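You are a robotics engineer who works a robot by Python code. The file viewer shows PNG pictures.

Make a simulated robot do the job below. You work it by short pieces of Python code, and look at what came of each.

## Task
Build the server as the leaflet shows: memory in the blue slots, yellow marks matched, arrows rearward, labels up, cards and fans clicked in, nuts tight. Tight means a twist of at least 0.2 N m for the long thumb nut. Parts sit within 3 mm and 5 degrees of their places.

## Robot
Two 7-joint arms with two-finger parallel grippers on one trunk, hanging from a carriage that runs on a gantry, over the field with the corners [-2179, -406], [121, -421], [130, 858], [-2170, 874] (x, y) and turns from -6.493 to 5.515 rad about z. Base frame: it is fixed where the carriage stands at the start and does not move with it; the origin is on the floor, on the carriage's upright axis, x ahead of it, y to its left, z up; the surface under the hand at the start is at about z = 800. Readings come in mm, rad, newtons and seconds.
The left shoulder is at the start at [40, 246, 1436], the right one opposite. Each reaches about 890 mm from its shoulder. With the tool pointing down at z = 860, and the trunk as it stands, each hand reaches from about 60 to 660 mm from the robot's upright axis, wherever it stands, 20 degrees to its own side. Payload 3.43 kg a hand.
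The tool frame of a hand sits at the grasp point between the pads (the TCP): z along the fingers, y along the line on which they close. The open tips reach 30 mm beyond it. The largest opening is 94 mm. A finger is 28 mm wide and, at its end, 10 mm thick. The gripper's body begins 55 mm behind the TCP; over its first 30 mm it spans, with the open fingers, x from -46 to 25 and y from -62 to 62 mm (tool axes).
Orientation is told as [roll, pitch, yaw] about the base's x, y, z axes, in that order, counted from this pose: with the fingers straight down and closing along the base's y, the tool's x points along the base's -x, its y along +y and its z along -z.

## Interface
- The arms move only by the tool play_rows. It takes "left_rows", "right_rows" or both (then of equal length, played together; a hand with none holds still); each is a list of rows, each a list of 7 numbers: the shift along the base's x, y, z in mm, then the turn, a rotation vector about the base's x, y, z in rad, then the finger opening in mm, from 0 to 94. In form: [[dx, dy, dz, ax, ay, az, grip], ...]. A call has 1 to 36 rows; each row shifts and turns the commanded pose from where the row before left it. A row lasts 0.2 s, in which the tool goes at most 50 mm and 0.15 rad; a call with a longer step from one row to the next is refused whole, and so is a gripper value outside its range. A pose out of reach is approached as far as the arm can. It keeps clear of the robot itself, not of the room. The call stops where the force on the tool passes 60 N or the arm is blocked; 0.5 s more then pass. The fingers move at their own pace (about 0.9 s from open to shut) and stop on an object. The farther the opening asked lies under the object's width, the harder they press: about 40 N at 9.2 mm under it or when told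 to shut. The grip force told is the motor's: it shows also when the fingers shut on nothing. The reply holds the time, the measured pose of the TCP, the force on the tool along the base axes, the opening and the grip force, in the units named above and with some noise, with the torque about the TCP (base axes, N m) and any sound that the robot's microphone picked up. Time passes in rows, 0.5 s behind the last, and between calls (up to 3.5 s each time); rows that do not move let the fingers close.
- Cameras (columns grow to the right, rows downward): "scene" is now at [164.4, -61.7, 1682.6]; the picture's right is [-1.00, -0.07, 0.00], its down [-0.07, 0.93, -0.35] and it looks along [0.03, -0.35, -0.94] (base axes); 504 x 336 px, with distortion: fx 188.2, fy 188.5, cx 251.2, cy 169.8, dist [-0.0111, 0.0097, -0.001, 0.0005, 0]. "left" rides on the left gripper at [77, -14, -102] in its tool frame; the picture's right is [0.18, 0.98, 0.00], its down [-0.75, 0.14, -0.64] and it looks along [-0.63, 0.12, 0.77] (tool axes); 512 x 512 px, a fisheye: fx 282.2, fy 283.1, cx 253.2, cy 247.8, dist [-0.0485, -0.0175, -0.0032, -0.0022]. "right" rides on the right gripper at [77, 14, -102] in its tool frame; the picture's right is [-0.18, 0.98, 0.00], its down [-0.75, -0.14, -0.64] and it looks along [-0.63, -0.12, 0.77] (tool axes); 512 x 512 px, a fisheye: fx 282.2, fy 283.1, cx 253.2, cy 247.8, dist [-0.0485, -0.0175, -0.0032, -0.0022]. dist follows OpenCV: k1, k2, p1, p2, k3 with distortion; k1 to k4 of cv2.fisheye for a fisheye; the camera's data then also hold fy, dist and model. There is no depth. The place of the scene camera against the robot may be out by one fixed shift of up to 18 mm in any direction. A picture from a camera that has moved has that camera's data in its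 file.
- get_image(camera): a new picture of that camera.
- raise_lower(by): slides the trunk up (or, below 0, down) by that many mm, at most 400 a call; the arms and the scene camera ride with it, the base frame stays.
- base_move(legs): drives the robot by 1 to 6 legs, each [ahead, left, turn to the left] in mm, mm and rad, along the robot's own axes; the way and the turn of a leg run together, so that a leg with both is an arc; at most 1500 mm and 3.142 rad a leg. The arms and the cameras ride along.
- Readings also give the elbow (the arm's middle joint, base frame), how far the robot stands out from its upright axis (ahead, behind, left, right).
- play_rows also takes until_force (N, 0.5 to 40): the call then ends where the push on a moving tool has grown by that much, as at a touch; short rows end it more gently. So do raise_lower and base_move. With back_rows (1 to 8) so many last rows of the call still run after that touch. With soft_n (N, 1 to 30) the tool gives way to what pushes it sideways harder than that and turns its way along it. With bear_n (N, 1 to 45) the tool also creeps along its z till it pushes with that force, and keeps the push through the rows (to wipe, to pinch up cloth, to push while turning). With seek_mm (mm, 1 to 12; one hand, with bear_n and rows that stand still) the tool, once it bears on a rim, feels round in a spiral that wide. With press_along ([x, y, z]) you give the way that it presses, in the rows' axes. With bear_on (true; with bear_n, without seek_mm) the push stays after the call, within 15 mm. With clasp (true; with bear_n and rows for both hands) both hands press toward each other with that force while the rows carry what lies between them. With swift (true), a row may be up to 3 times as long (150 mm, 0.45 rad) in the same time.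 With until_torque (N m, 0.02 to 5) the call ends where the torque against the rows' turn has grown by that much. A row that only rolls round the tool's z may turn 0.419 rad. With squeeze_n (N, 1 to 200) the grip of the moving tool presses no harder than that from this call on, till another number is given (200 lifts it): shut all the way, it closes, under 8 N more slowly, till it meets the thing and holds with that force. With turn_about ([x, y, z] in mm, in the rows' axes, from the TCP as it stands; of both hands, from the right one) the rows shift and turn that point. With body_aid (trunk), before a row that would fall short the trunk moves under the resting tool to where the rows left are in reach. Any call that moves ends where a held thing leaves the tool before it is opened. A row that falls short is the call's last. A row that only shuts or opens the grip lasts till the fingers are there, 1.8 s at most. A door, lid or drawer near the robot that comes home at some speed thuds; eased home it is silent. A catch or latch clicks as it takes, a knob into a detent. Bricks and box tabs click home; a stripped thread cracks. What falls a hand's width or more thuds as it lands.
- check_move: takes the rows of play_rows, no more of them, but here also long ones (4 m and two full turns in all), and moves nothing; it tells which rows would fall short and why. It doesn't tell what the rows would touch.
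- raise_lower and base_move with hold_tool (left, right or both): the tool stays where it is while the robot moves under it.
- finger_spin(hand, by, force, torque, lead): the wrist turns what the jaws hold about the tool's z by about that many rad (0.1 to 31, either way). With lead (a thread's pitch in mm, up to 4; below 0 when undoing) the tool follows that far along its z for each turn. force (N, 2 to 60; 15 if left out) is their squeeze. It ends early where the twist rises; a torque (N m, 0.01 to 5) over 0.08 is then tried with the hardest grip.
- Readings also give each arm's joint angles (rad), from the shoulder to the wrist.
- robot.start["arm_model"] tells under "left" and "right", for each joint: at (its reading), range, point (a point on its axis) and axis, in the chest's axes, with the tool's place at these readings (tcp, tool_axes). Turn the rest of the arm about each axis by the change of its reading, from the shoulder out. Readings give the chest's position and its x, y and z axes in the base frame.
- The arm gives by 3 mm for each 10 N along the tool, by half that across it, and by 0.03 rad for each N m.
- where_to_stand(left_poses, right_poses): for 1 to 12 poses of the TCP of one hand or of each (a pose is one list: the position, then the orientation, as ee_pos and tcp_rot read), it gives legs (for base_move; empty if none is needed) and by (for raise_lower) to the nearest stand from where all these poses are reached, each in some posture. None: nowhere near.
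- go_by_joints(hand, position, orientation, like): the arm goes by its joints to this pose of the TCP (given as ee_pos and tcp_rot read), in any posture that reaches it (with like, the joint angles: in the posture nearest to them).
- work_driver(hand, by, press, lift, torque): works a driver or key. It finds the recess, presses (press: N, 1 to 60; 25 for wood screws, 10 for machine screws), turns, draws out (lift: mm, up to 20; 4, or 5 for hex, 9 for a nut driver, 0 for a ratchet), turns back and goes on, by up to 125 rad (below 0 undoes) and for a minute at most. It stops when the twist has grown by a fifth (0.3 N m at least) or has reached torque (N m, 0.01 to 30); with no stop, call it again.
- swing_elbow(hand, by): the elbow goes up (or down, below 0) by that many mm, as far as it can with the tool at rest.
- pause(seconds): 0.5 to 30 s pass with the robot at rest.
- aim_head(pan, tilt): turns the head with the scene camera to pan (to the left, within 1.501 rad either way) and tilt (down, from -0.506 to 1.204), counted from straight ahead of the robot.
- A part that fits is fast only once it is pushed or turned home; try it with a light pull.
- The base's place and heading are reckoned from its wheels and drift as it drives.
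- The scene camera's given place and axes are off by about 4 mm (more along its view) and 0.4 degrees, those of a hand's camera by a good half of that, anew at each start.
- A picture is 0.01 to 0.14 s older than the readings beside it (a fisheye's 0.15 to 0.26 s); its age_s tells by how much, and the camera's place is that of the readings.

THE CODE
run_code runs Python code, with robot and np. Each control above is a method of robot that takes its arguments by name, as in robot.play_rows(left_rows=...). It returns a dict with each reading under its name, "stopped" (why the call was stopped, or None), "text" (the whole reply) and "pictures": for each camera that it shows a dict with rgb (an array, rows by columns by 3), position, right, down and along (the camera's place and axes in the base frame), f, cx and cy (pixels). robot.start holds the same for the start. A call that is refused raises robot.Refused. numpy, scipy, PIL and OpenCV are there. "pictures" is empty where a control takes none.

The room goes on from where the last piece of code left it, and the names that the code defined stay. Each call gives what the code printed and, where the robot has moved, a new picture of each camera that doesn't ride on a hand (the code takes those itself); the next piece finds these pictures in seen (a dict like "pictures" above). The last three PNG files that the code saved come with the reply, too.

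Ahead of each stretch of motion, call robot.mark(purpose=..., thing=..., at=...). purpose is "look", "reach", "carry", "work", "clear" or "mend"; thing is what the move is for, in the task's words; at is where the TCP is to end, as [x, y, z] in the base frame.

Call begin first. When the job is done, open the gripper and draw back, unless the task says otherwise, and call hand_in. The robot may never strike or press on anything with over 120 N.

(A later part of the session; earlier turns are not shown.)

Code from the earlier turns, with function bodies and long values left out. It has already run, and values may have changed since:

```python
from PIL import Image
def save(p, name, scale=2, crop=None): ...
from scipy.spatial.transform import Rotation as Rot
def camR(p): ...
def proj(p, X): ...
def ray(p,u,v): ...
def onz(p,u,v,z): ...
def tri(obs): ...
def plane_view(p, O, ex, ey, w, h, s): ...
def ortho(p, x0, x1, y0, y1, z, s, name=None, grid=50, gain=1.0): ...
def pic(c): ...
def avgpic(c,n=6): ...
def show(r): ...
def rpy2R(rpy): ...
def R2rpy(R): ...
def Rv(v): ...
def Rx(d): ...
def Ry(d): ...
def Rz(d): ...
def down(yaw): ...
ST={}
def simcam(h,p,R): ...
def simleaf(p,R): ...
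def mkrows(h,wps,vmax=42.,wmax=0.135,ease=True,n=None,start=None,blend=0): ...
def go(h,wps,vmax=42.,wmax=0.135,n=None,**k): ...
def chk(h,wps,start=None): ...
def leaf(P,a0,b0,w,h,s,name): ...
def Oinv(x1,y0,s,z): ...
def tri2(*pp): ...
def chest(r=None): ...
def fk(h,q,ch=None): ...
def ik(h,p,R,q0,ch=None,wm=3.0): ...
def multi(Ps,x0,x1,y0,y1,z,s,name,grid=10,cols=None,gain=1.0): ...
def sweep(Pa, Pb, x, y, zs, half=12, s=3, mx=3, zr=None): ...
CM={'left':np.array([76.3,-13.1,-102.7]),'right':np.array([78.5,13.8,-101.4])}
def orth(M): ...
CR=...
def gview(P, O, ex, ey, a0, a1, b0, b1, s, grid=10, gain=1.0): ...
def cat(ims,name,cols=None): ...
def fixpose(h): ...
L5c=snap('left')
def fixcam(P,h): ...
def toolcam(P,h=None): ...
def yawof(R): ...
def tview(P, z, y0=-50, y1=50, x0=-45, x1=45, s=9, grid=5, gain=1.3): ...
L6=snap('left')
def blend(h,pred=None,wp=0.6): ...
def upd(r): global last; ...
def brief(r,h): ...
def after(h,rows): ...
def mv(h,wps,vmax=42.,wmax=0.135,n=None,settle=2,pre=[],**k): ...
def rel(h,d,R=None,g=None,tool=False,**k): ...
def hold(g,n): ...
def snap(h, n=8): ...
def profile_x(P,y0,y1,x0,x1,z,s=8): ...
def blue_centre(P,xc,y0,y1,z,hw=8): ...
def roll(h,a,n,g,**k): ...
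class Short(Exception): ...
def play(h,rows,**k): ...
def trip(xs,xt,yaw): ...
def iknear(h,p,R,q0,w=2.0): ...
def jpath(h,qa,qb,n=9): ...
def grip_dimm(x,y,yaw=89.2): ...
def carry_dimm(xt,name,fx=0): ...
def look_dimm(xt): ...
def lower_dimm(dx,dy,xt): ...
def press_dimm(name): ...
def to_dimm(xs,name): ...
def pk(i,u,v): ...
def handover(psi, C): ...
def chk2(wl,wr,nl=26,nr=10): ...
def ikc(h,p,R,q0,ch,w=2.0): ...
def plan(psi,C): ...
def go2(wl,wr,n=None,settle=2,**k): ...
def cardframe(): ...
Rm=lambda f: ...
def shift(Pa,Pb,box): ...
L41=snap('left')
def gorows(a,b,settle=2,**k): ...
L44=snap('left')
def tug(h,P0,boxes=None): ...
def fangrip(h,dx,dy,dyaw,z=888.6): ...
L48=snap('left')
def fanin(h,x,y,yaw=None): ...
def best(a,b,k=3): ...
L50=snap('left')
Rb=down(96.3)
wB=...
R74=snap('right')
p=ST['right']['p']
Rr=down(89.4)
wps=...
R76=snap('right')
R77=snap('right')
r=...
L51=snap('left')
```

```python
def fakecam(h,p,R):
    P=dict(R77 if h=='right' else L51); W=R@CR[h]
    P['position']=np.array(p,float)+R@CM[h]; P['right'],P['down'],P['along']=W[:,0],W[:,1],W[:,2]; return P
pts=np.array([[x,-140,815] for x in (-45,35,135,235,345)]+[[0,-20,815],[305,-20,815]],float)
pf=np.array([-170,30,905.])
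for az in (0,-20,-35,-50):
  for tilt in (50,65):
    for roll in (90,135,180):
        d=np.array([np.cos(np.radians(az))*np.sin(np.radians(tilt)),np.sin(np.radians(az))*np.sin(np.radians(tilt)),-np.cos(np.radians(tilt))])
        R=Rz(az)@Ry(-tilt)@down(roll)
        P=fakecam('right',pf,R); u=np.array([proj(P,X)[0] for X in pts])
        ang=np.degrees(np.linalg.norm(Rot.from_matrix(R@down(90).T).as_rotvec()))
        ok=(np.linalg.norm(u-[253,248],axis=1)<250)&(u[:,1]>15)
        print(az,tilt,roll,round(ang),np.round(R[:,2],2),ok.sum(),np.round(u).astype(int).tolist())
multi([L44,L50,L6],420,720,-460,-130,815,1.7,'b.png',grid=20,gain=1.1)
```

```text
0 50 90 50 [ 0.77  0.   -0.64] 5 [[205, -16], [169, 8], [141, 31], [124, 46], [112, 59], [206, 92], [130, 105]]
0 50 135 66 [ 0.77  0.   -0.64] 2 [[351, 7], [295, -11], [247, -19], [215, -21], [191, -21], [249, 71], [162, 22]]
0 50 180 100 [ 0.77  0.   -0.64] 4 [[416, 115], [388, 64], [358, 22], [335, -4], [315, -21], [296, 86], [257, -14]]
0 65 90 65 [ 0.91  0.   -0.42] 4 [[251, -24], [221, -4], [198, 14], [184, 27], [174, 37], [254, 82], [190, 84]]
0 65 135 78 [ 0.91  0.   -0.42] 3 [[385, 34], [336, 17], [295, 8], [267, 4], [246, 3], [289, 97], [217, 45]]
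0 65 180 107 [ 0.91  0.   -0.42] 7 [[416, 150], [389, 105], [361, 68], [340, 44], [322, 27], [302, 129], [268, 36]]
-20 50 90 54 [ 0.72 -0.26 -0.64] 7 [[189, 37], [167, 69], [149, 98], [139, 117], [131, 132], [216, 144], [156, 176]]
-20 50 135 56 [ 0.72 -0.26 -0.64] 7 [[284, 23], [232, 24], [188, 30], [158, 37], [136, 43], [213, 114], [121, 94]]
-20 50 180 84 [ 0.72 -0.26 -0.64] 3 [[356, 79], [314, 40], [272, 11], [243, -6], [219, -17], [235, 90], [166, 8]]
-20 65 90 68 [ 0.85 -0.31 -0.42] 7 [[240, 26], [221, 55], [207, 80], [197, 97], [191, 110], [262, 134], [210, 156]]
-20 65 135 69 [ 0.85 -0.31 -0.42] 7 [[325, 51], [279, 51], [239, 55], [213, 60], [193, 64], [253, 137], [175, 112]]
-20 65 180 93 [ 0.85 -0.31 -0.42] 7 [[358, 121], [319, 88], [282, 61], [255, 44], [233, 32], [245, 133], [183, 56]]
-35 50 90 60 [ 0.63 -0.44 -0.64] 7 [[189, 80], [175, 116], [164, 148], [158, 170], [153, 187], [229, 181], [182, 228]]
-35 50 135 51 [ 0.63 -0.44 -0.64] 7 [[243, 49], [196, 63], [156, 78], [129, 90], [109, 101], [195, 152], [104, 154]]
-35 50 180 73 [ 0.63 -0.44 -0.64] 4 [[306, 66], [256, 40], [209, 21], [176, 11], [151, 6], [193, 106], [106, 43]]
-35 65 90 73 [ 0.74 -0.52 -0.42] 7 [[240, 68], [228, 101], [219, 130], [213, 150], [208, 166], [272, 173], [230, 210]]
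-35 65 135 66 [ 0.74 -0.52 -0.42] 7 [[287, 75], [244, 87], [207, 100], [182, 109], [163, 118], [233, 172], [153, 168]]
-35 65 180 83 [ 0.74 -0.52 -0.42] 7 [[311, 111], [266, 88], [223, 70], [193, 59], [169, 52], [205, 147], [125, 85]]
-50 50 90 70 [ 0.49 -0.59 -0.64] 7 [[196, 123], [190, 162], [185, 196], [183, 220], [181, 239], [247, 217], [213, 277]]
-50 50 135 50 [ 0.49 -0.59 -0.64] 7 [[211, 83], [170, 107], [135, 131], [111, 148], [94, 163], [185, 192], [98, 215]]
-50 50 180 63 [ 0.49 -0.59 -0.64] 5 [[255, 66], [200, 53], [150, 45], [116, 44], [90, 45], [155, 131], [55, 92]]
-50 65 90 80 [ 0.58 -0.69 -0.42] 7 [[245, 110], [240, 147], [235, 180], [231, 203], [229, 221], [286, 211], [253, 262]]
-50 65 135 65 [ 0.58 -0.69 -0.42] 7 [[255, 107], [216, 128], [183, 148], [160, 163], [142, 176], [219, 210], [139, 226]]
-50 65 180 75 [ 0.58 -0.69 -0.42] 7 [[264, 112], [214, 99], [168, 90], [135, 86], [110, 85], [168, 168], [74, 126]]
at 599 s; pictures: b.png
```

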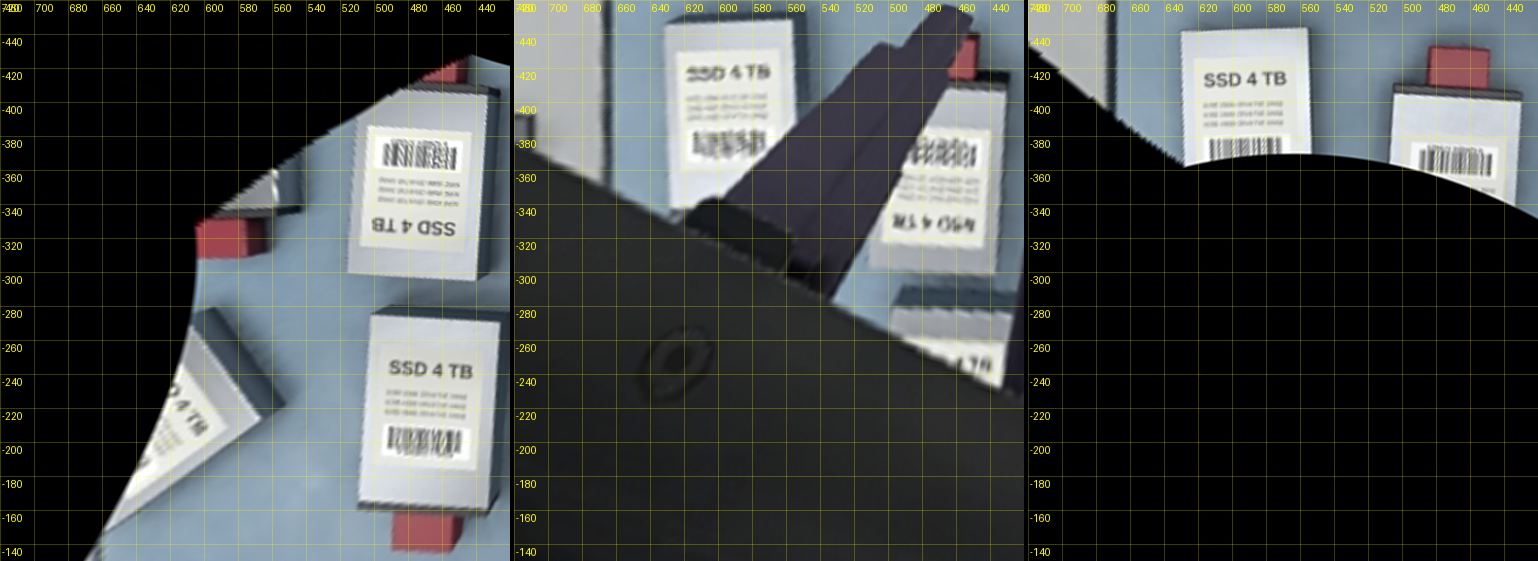

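```python
Robs=Rz(-33)@Ry(-55)@down(120)
wO=[([-2,-290,930],None,26),([-35,-278,960],None,26),([-200,-190,955],None,26),([-302,-141,910],Robs,26)]
wO=[([-2,-290,930],None,26),([-35,-278,965],None,26),([-302,-141,910],Robs,26)]
r=chk('right',wO)
print(last['text'])
```

```text
every row is in reach
clock: 598.8
left_ee_pos: [399.2, -491.2, 1002.1]
left_tcp_rot: [0.003, -0.003, 1.093]
left_wrist_force: [0.4, 0.0, -0.5]
left_wrist_torque: [0.02, 0.0, -0.01]
left_grip_width: 34.1
left_gripper_force: 0.0
left_joint angles: [1.559, 0.934, -2.135, 1.454, -1.004, 0.061, -1.501]
left_elbow: [484.1, -265.4, 1420.9]
right_ee_pos: [-2.1, -291.3, 892.6]
right_tcp_rot: [-0.004, 0.004, 1.56]
right_wrist_force: [0.2, -2.3, -0.7]
right_wrist_torque: [-0.05, 0.07, 0.07]
right_grip_width: 13.1
right_gripper_force: 40.3
right_joint angles: [1.161, 0.044, -2.063, 1.597, -1.068, -0.426, -0.021]
right_elbow: [-253.2, -342.1, 1291.8]
right joints allow a turn about the tool's z of: [3.316, -3.316]
trunk travel left (down, up): [-592.0, 189.0]
robot x, y, heading: [-14.0, 4.1, -1.575]
stands out: [590.0, 94.0, 581.0, 317.0]
chest position: [-16.3, 0.5, 1439.5]
chest axes: [[-0.0074, -1.0, 0.0004], [1.0, -0.0074, 0.0], [0.0, 0.0004, 1.0]]
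head pan, tilt: [0.0, 1.15]
stopped in row 4 (right hand): the force on the tool changed by as much as was asked; the commanded pose now lies on the row's line, as far along as the tool got
at 599 s; pictures: scene
```

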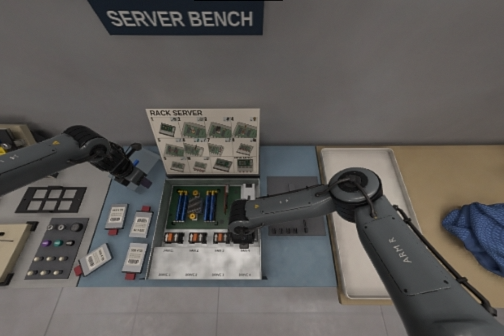

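```python
robot.mark(purpose="clear", thing="fan 4", at=[-302,-141,910])
r=play('right',hold(26,1))
r=mv('right',wO,vmax=40,settle=0)
robot.mark(purpose="reach", thing="clear cover", at=[531,-555,1000])
r=upd(robot.base_move(legs=[[64,131,0]])); blend('left'); blend('right'); brief(r,'left'); brief(r,'right'); print(r['robot x, y, heading'])
L52=snap('left'); save(L52,'a.png',2)
multi([L52],400,680,-770,-470,862,3.3,'b.png',grid=10,gain=1.0)
```

```text
right t=599.6 est=[  -1.8 -289.4  892.5] read=[-0.6, -290.5, 892.0] rpy=[-0.2  0.1 89.4] w=26.1 gf=0.0 F=[1.0, -0.6, 0.7] T=[0.0, 0.0, 0.0] q=[ 1.16  0.04 -2.06  1.6  -1.07 -0.43 -0.02]
right t=602.3 est=[-301.7 -140.1  909.5] read=[-300.8, -139.9, 909.3] rpy=[-51.   24.1  75.4] w=26.1 gf=0.1 F=[-0.3, -0.5, -0.6] T=[-0.01, 0.01, 0.01] q=[ 0.45  1.32 -2.16  1.89  0.67  0.27 -1.54]
left t=604.1 est=[ 530.5 -554.6 1000. ] read=[529.3, -553.7, 1000.3] rpy=[ 0.2 -0.2 62.6] w=34.1 gf=0.1 F=[1.0, -0.1, 0.4] T=[0.03, -0.01, 0.0] q=[ 1.56  0.93 -2.13  1.45 -1.    0.06 -1.5 ]
right t=604.1 est=[-170.3 -203.7  908.7] read=[-169.4, -205.1, 909.1] rpy=[-50.9  24.   75.5] w=26.1 gf=0.2 F=[-0.7, -0.5, -0.3] T=[0.02, -0.02, 0.0] q=[ 0.45  1.32 -2.16  1.89  0.67  0.27 -1.54]
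[113.2, -60.1, -1.581]
at 604 s; pictures: scene, a.png, b.png
```

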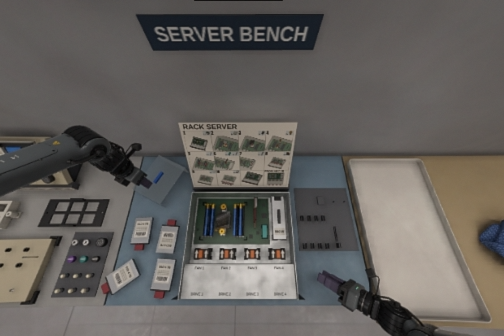

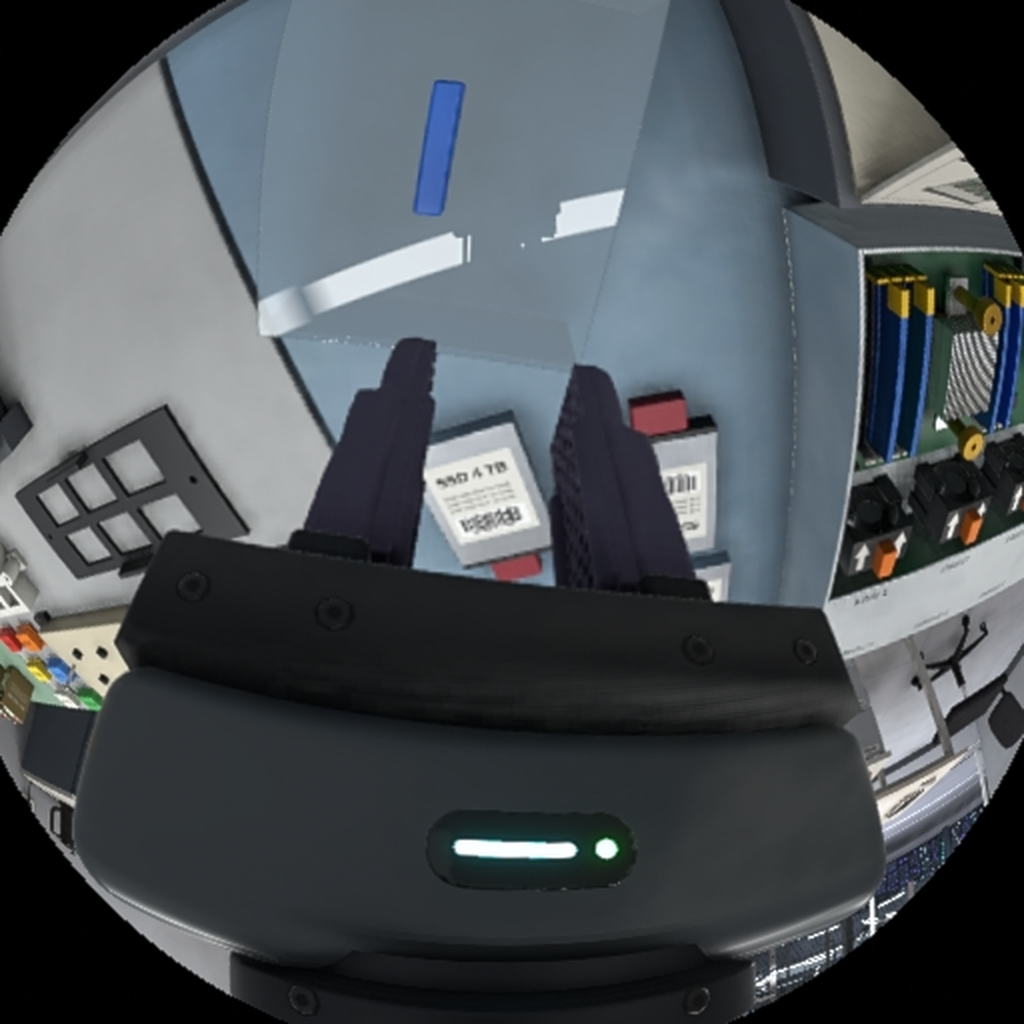

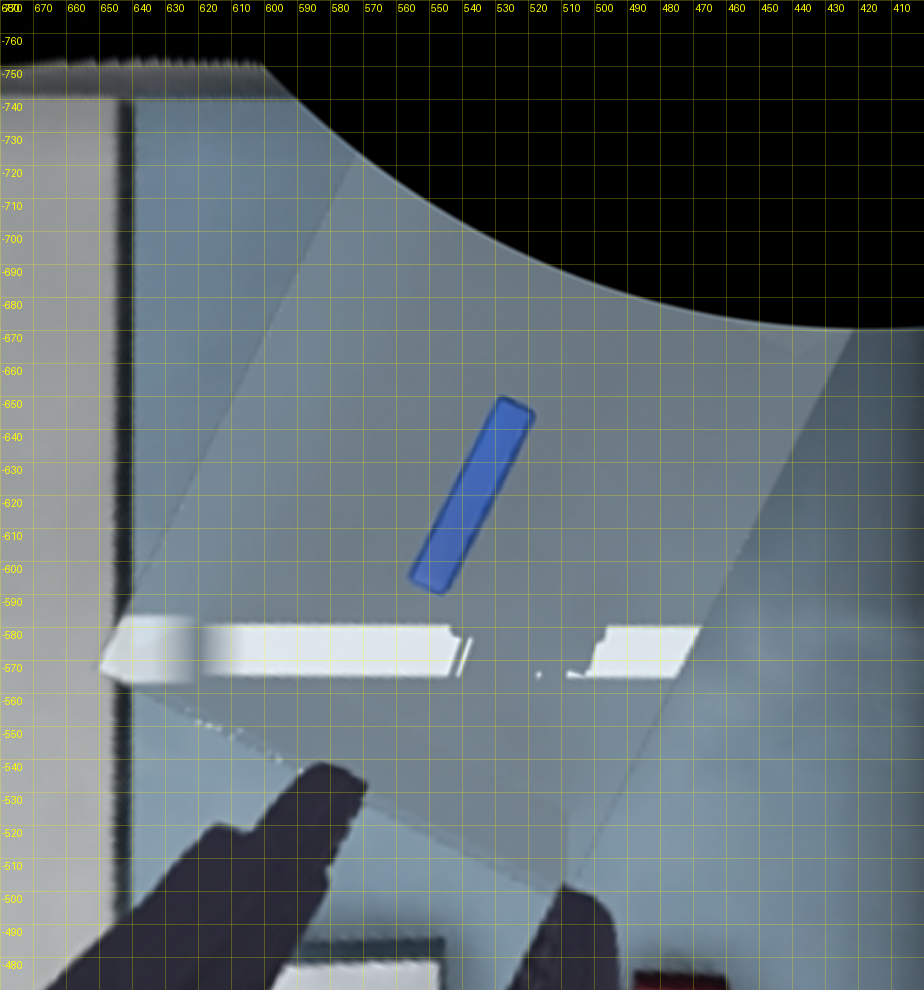

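```python
Rc=down(63)
w1=[([535.5,-615,950],Rc,30),([535.5,-620,925],Rc,30)]
w2=[([535.5,-620,940],None,0),([522,-570,1000],down(57),0),([400,-445,1005],down(18),0),([240,-430,1003],down(-0.5),0),([225,-428,985],down(-0.5),0),([225,-428,905],down(-0.5),0)]
r=chk('left',w1+[([535.5,-620,893],Rc,30)]+w2)
if 'every row' in r['text']:
    robot.mark(purpose="reach", thing="clear cover's handle", at=[535.5,-620,925])
    r=mv('left',w1,vmax=30)
    L53=snap('left'); save(L53,'a.png',2)
    cat([tview(L53,925-862,-95,95,-110,110,s=4,grid=10,gain=1.0),tview(L53,925-876,-40,40,-55,55,s=8,grid=5,gain=1.0)],'b.png')
```

```text
every row is in reach
left t=605.6 est=[ 536.3 -620.4  925.3] read=[536.2, -620.6, 925.7] rpy=[ 0.2  0.  63.1] w=30.3 gf=0.1 F=[0.6, 0.2, 0.0] T=[-0.01, 0.03, -0.02] q=[ 1.34  0.64 -2.15  0.91 -0.88  0.26 -1.61]
at 606 s; pictures: scene, a.png, b.png
```

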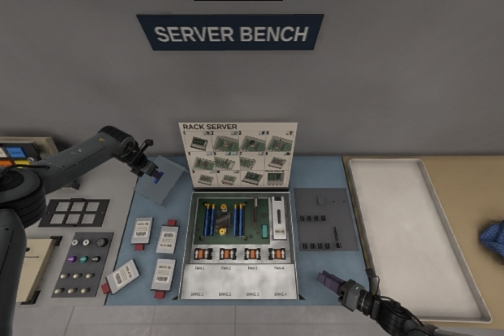

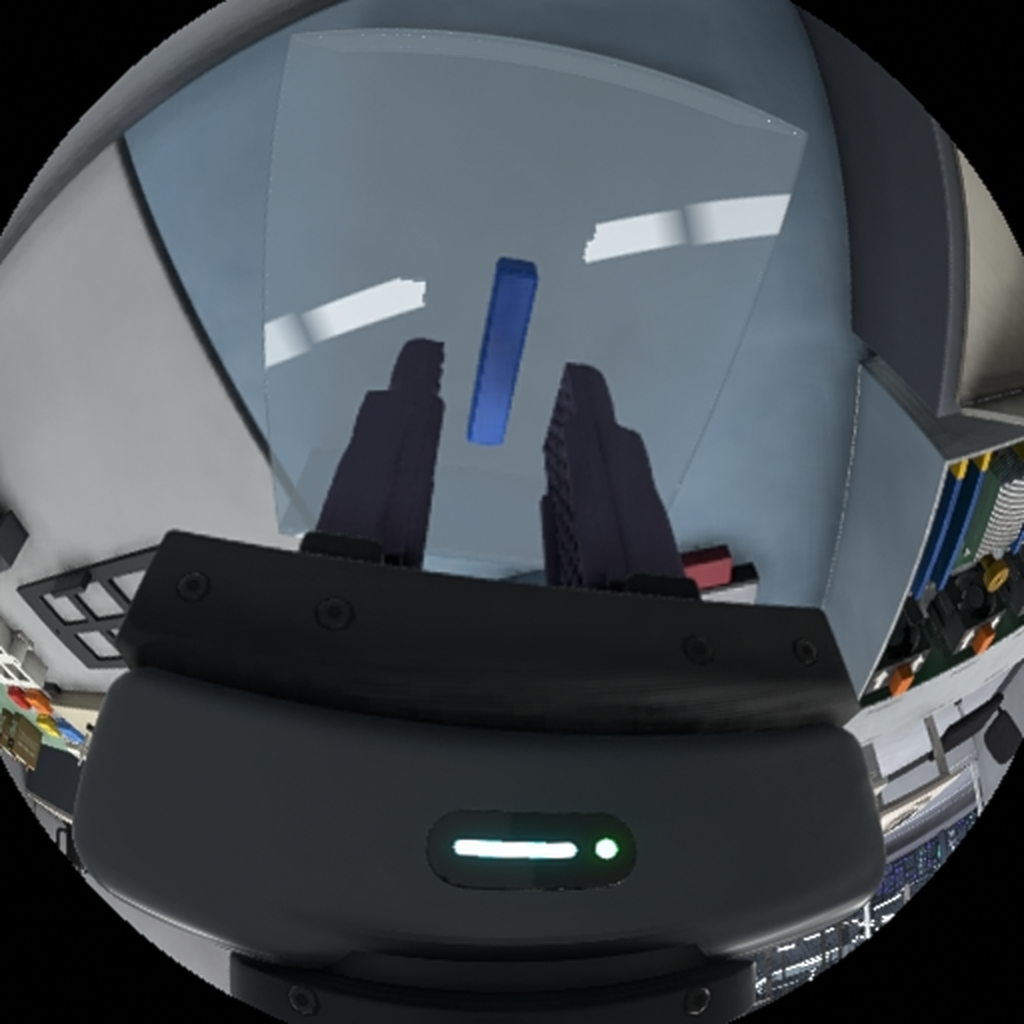

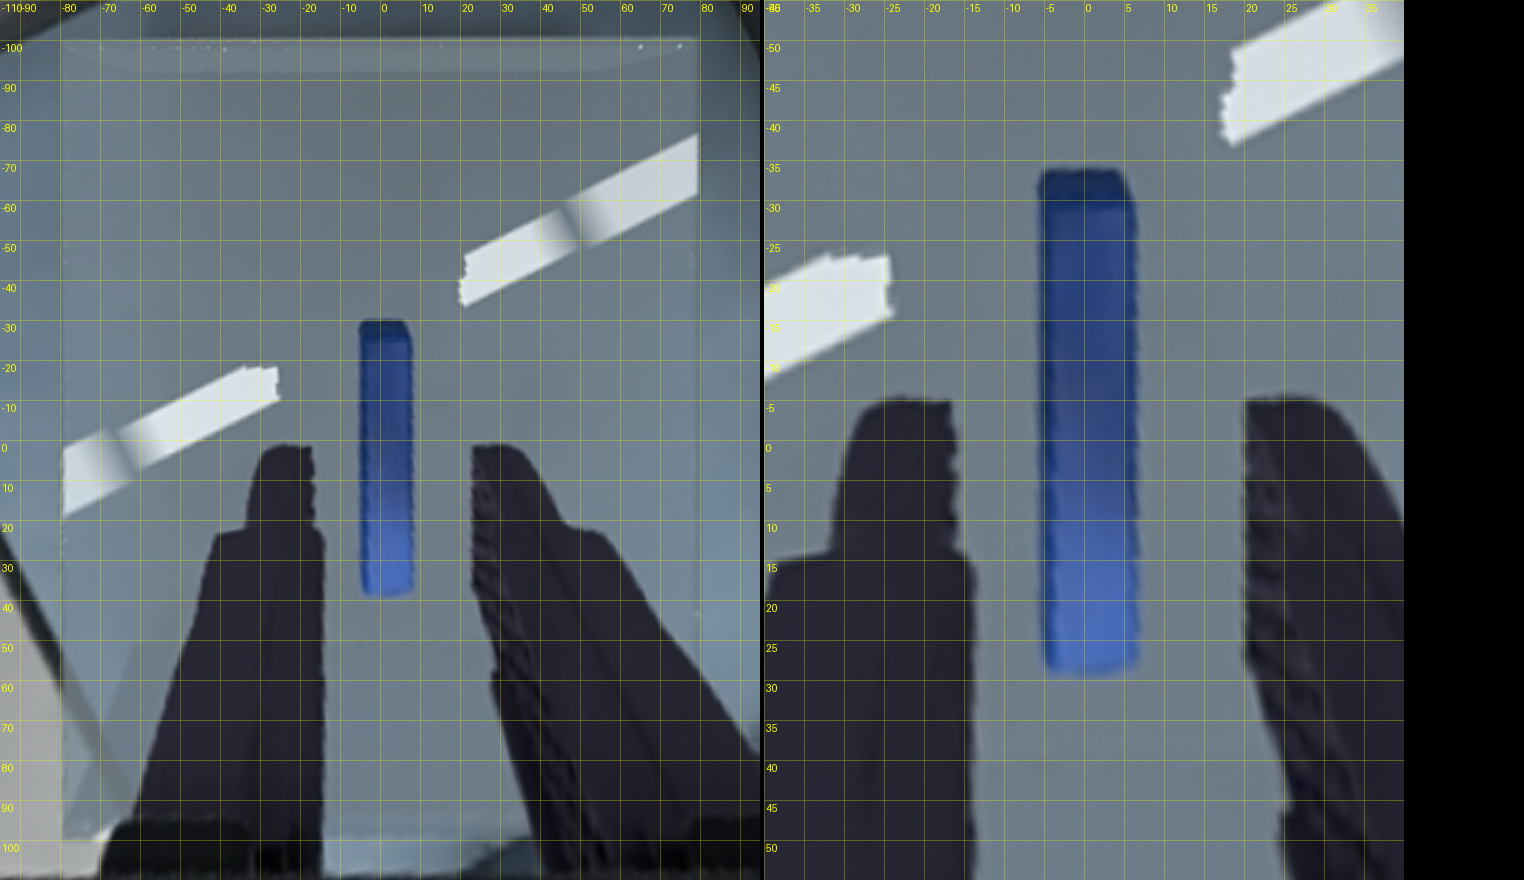

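```python
p=ST['left']['p']+ST['left']['R']@np.array([0.4,0.2,0])
r=mv('left',[([p[0],p[1],894.2],down(63.2),24)],vmax=14,settle=1)
r=play('left',hold(0,2))
L54=snap('left'); save(L54,'a.png',2)
multi([L50,L41,L48],100,350,-530,-330,811,2.9,'b.png',grid=10,gain=1.6,cols=2)
tview(L54,32.5,-95,95,-110,110,s=4,grid=10,gain=1.0).save('g.png')
```

```text
left t=606.9 est=[ 535.8 -620.8  894.8] read=[534.1, -620.5, 896.1] rpy=[-0.2 -0.  63.2] w=24.2 gf=0.0 F=[0.2, 0.7, 0.5] T=[0.0, -0.02, -0.01] q=[ 1.27  0.57 -2.16  0.79 -0.83  0.29 -1.62]
left t=608.1 est=[ 535.7 -621.   895.2] read=[534.1, -620.5, 896.0] rpy=[-0.2 -0.1 63.2] w=11.2 gf=39.6 F=[0.2, 0.1, 0.9] T=[-0.14, -0.02, 0.01] q=[ 1.27  0.57 -2.16  0.79 -0.83  0.29 -1.62]
at 608 s; pictures: scene, a.png, b.png, g.png
```

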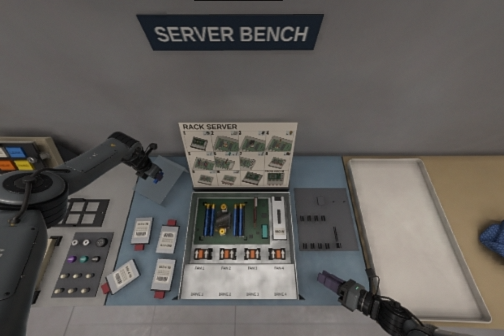

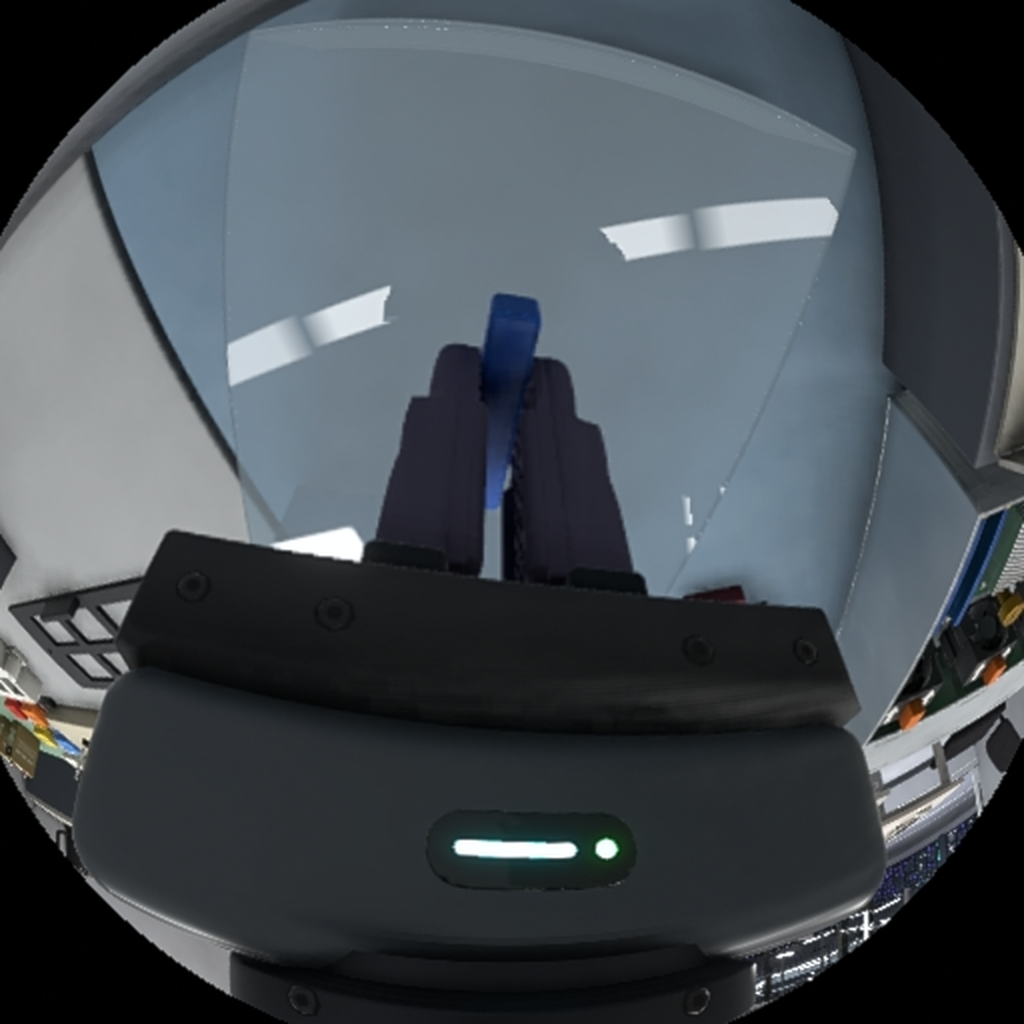

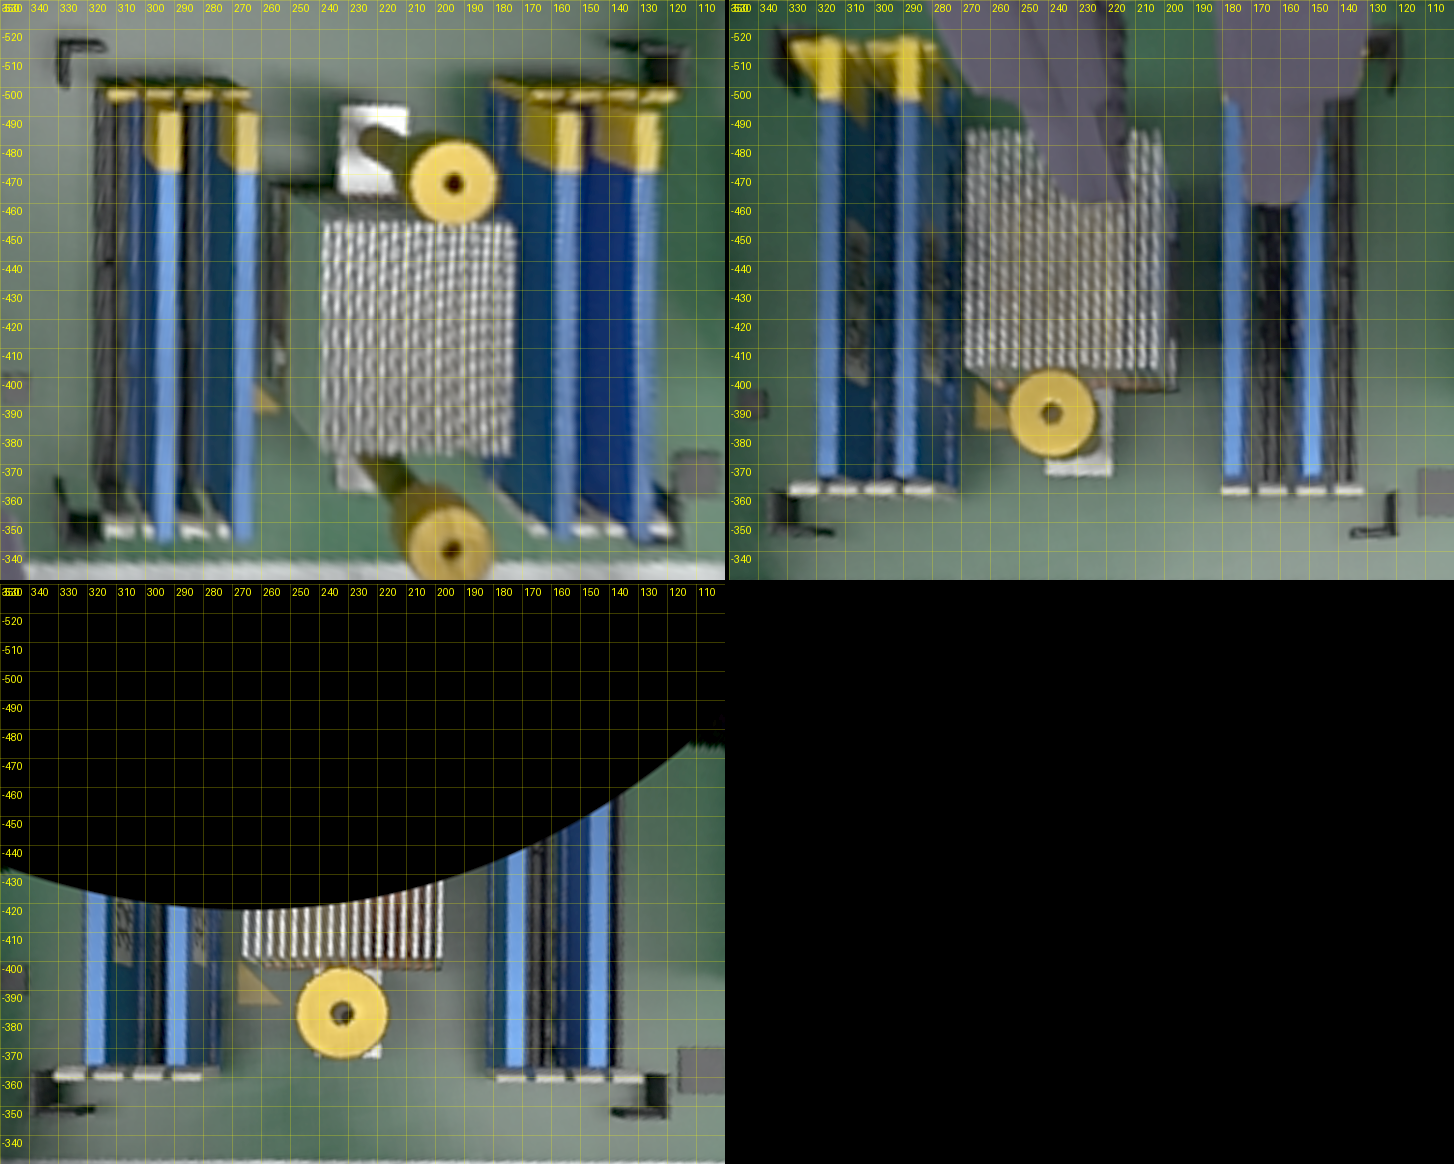

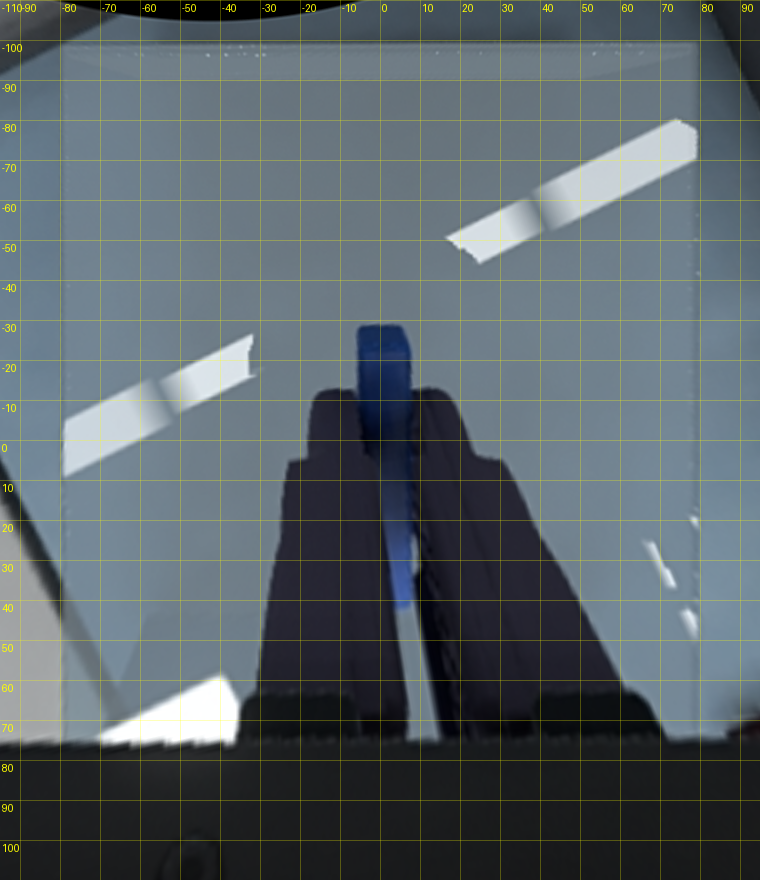

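```python
robot.mark(purpose="carry", thing="clear cover to its brackets", at=[226.5,-431,935])
Rc0=down(-0.5)
w2=[([535.5,-618,940],None,0),([522,-570,1000],down(57),0),([400,-448,1008],down(18),0),([245,-432,1005],Rc0,0),([226.5,-431,985],Rc0,0),([226.5,-431,960],Rc0,0)]
r=chk('left',w2)
r=mv('left',w2,vmax=32,settle=0)
r=mv('left',[([226.5,-431,935],Rc0,0)],vmax=14)
L55=snap('left'); save(L55,'a.png',2)
multi([L55],105,345,-530,-330,811,4.6,'b.png',grid=10,gain=1.3)
tview(L55,32.5,-95,95,-110,110,s=4,grid=10,gain=1.0).save('g.png')
```

```text
every row is in reach
left t=612.0 est=[ 225.8 -431.5  960. ] read=[224.5, -432.0, 959.7] rpy=[ 0.2  0.1 -0.5] w=11.2 gf=40.1 F=[0.1, 0.2, -1.0] T=[0.0, -0.01, -0.01] q=[ 1.41  0.41 -2.09  1.83 -1.03 -0.28 -1.76]
left t=613.0 est=[ 226.6 -430.8  934.8] read=[226.5, -429.5, 935.2] rpy=[-0.2  0.1 -0.4] w=11.2 gf=39.8 F=[-0.5, -0.5, -2.3] T=[0.0, 0.0, -0.02] q=[ 1.36  0.4  -2.12  1.78 -0.98 -0.31 -1.8 ]
at 613 s; pictures: scene, a.png, b.png, g.png
```

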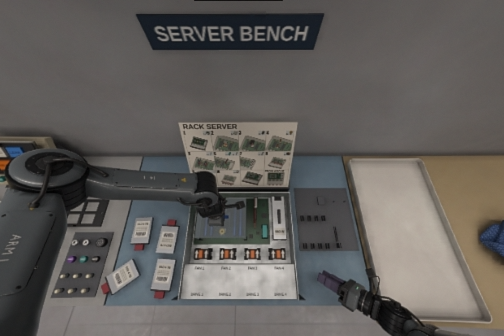

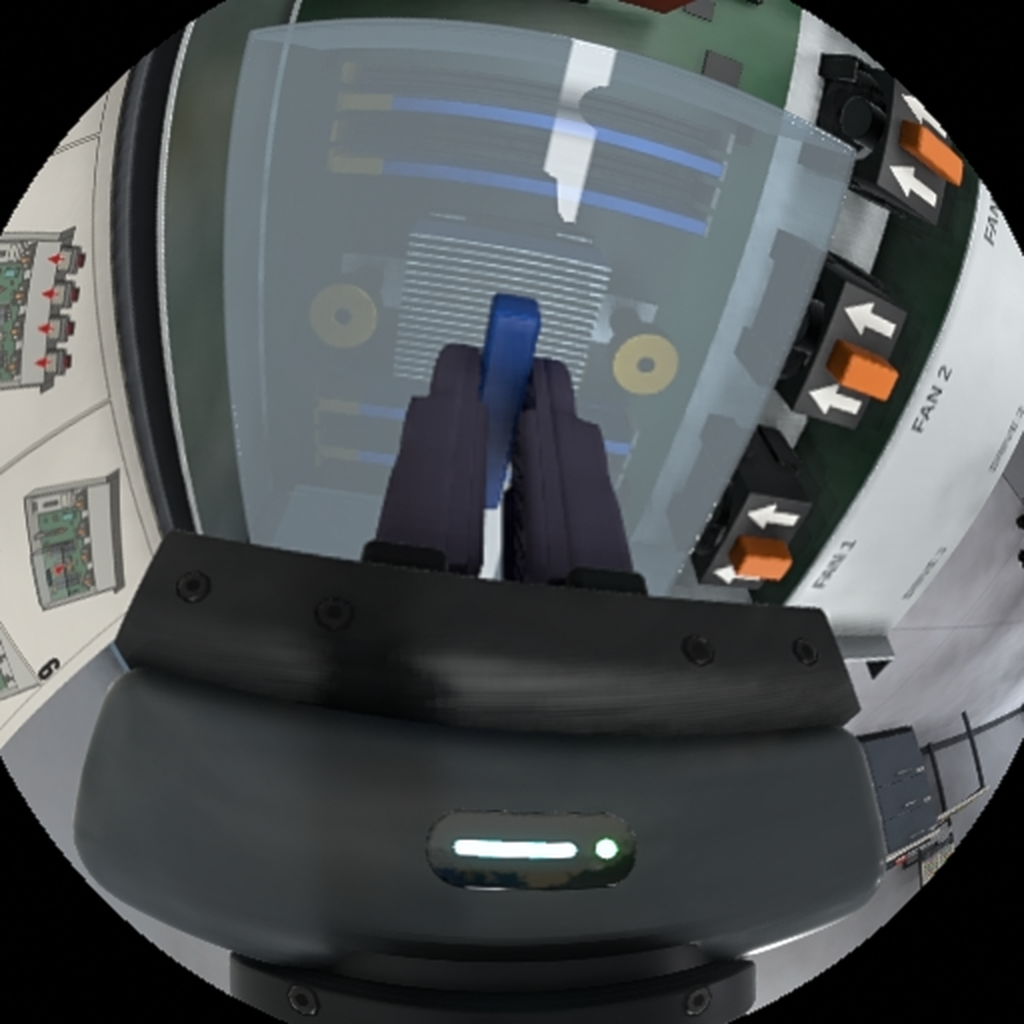

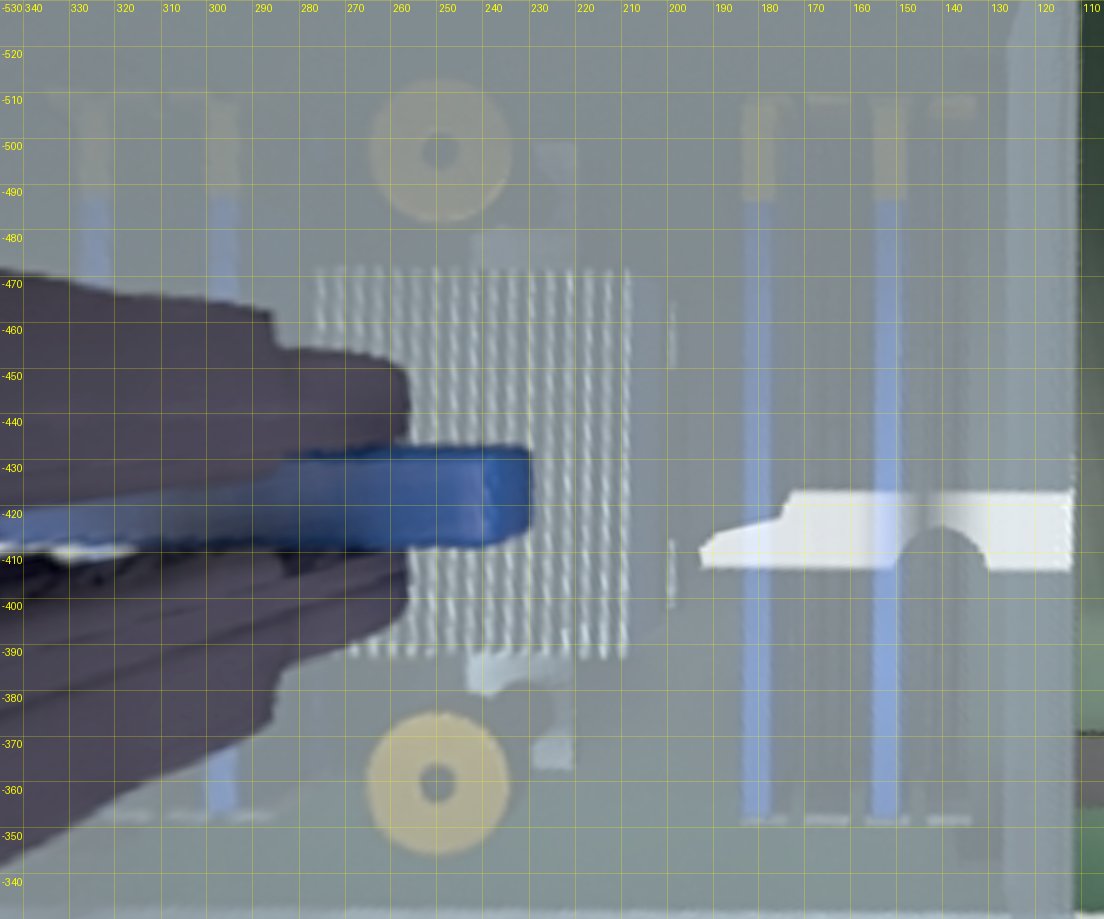

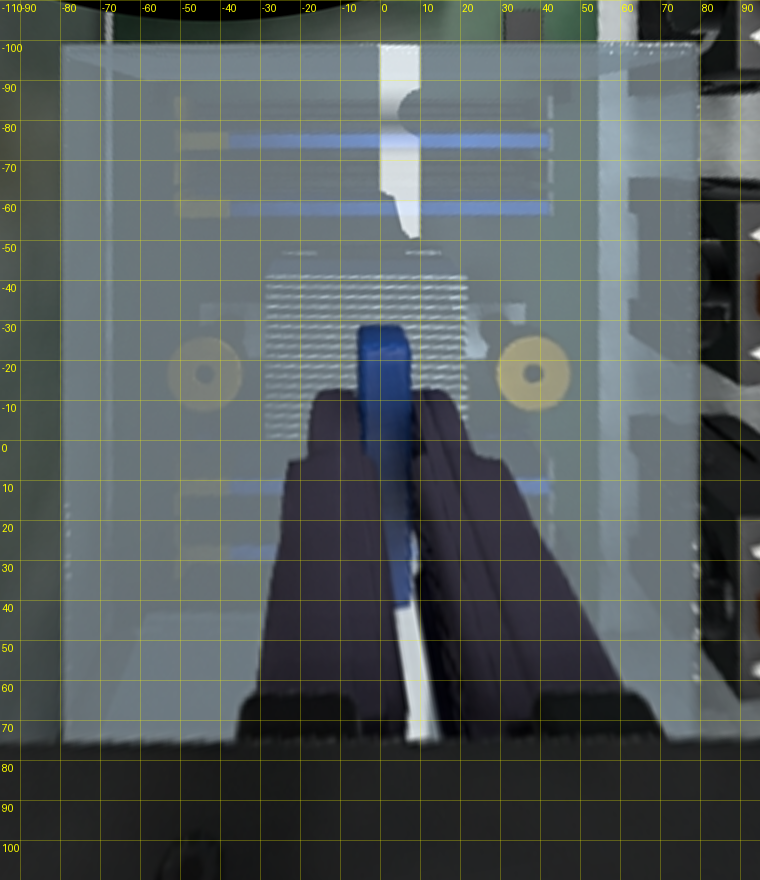

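```python
def stretch(I,lo,hi):
    a=np.asarray(I).astype(float); return Image.fromarray(np.clip((a-lo)/(hi-lo)*255,0,255).astype(np.uint8))
L55b=snap('left',24)
def o2(P,x0,x1,y0,y1,z,s,lo,hi,grid=5):
    P2=dict(P); P2['rgb']=np.clip((P['rgb'].astype(float)-lo)/(hi-lo)*255,0,255).astype(np.uint8)
    return ortho(P2,x0,x1,y0,y1,z,s,None,grid)
cat([o2(L55b,110,160,-525,-490,810.5,9,100,145),o2(L55b,110,160,-370,-335,810.5,9,100,145),ortho(L48,110,160,-370,-335,810.5,9,None,5,1.5)],'a.png')
multi([L55b,L50,L48,L41],205,250,-500,-360,864,6,'b.png',grid=5,gain=1.0)
cat([ortho(L48,300,350,-370,-335,810.5,9,None,5,1.5),ortho(L50,300,350,-525,-490,810.5,9,None,5,1.5),ortho(L50,110,160,-525,-490,810.5,9,None,5,1.5)],'c.png')
```

```text
at 613 s; pictures: a.png, b.png, c.png
```

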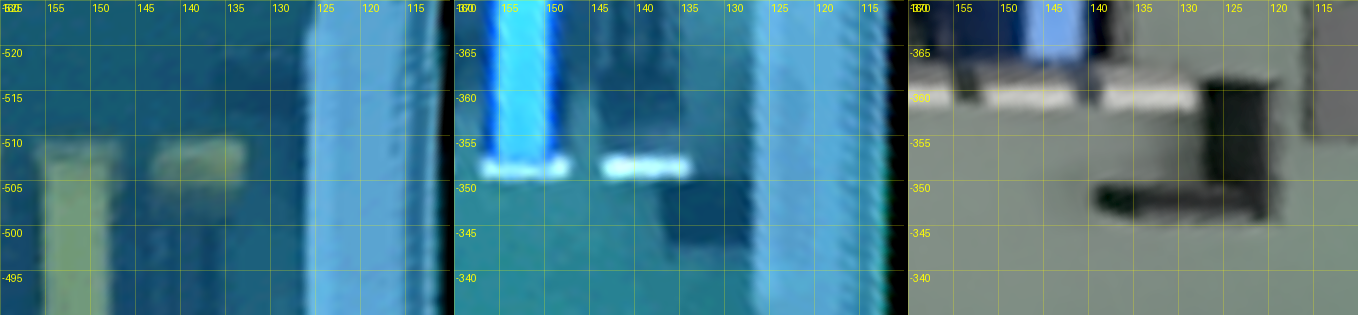

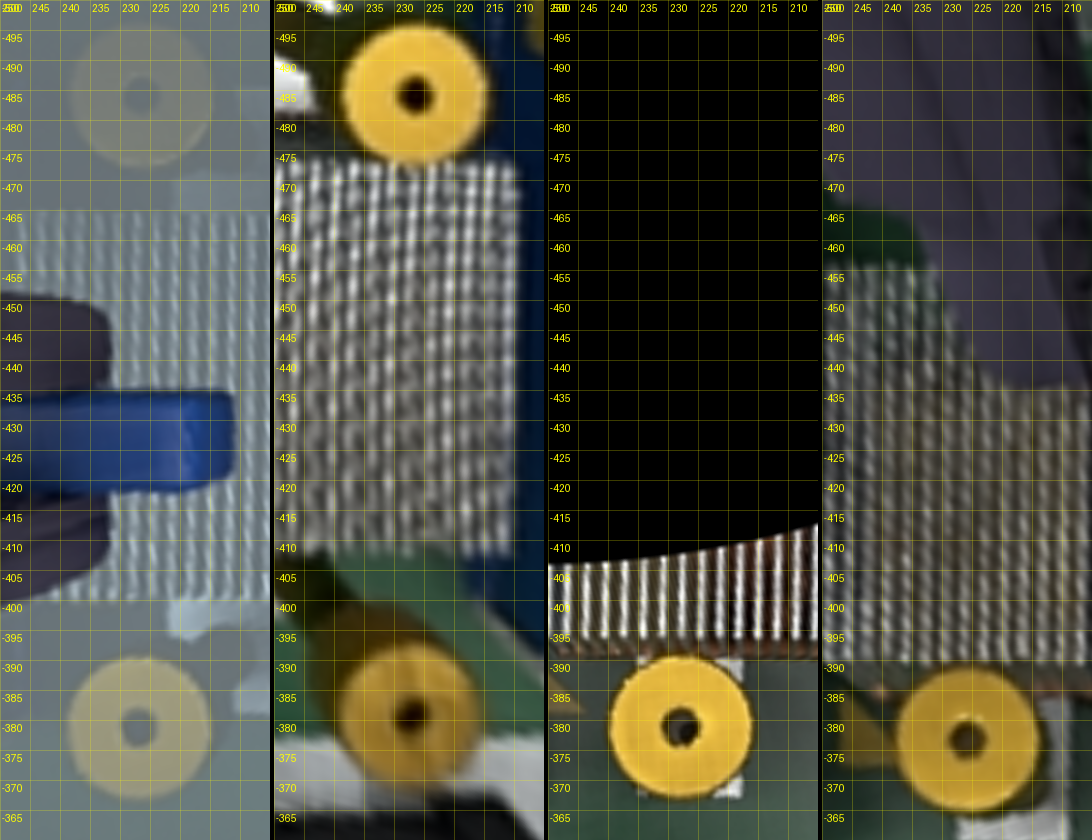

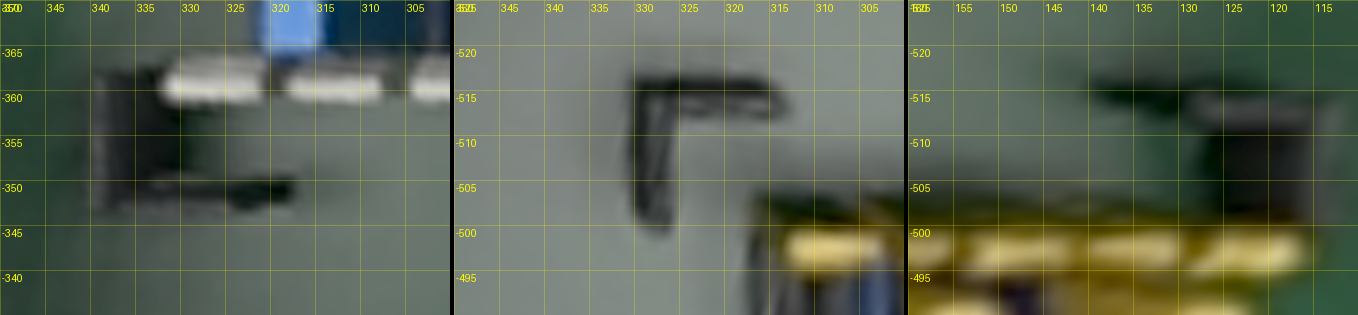

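```python
robot.mark(purpose="carry", thing="clear cover into its brackets", at=[226.5,-431.5,904.5])
rows=[[0,-0.35,-3,0,0,0.001,0]]*2+[[0,0,-3,0,0,0,0]]*6+[[0,0,-1.5,0,0,0,0]]*10
r=play('left',rows,until_force=10)
L56=snap('left',16); save(L56,'a.png',2)
R78=snap('right'); save(R78,'c.png',2)
tview(L56,32.5,-95,95,-110,110,s=4,grid=10,gain=1.0).save('g.png')
```

```text
left t=616.5 est=[ 224.5 -431.5  905.5] read=[223.9, -431.1, 905.0] rpy=[-0.1  0.  -0.4] w=11.2 gf=39.9 F=[-3.5, -0.5, 0.0] T=[0.02, 0.03, 0.0] q=[ 1.31  0.37 -2.14  1.7  -0.94 -0.32 -1.85]
   >> stopped in row 15 (left hand): the force on the tool changed by as much as was asked; the commanded pose now lies on the row's line, as far along as the tool got
at 617 s; pictures: scene, a.png, c.png, g.png
```

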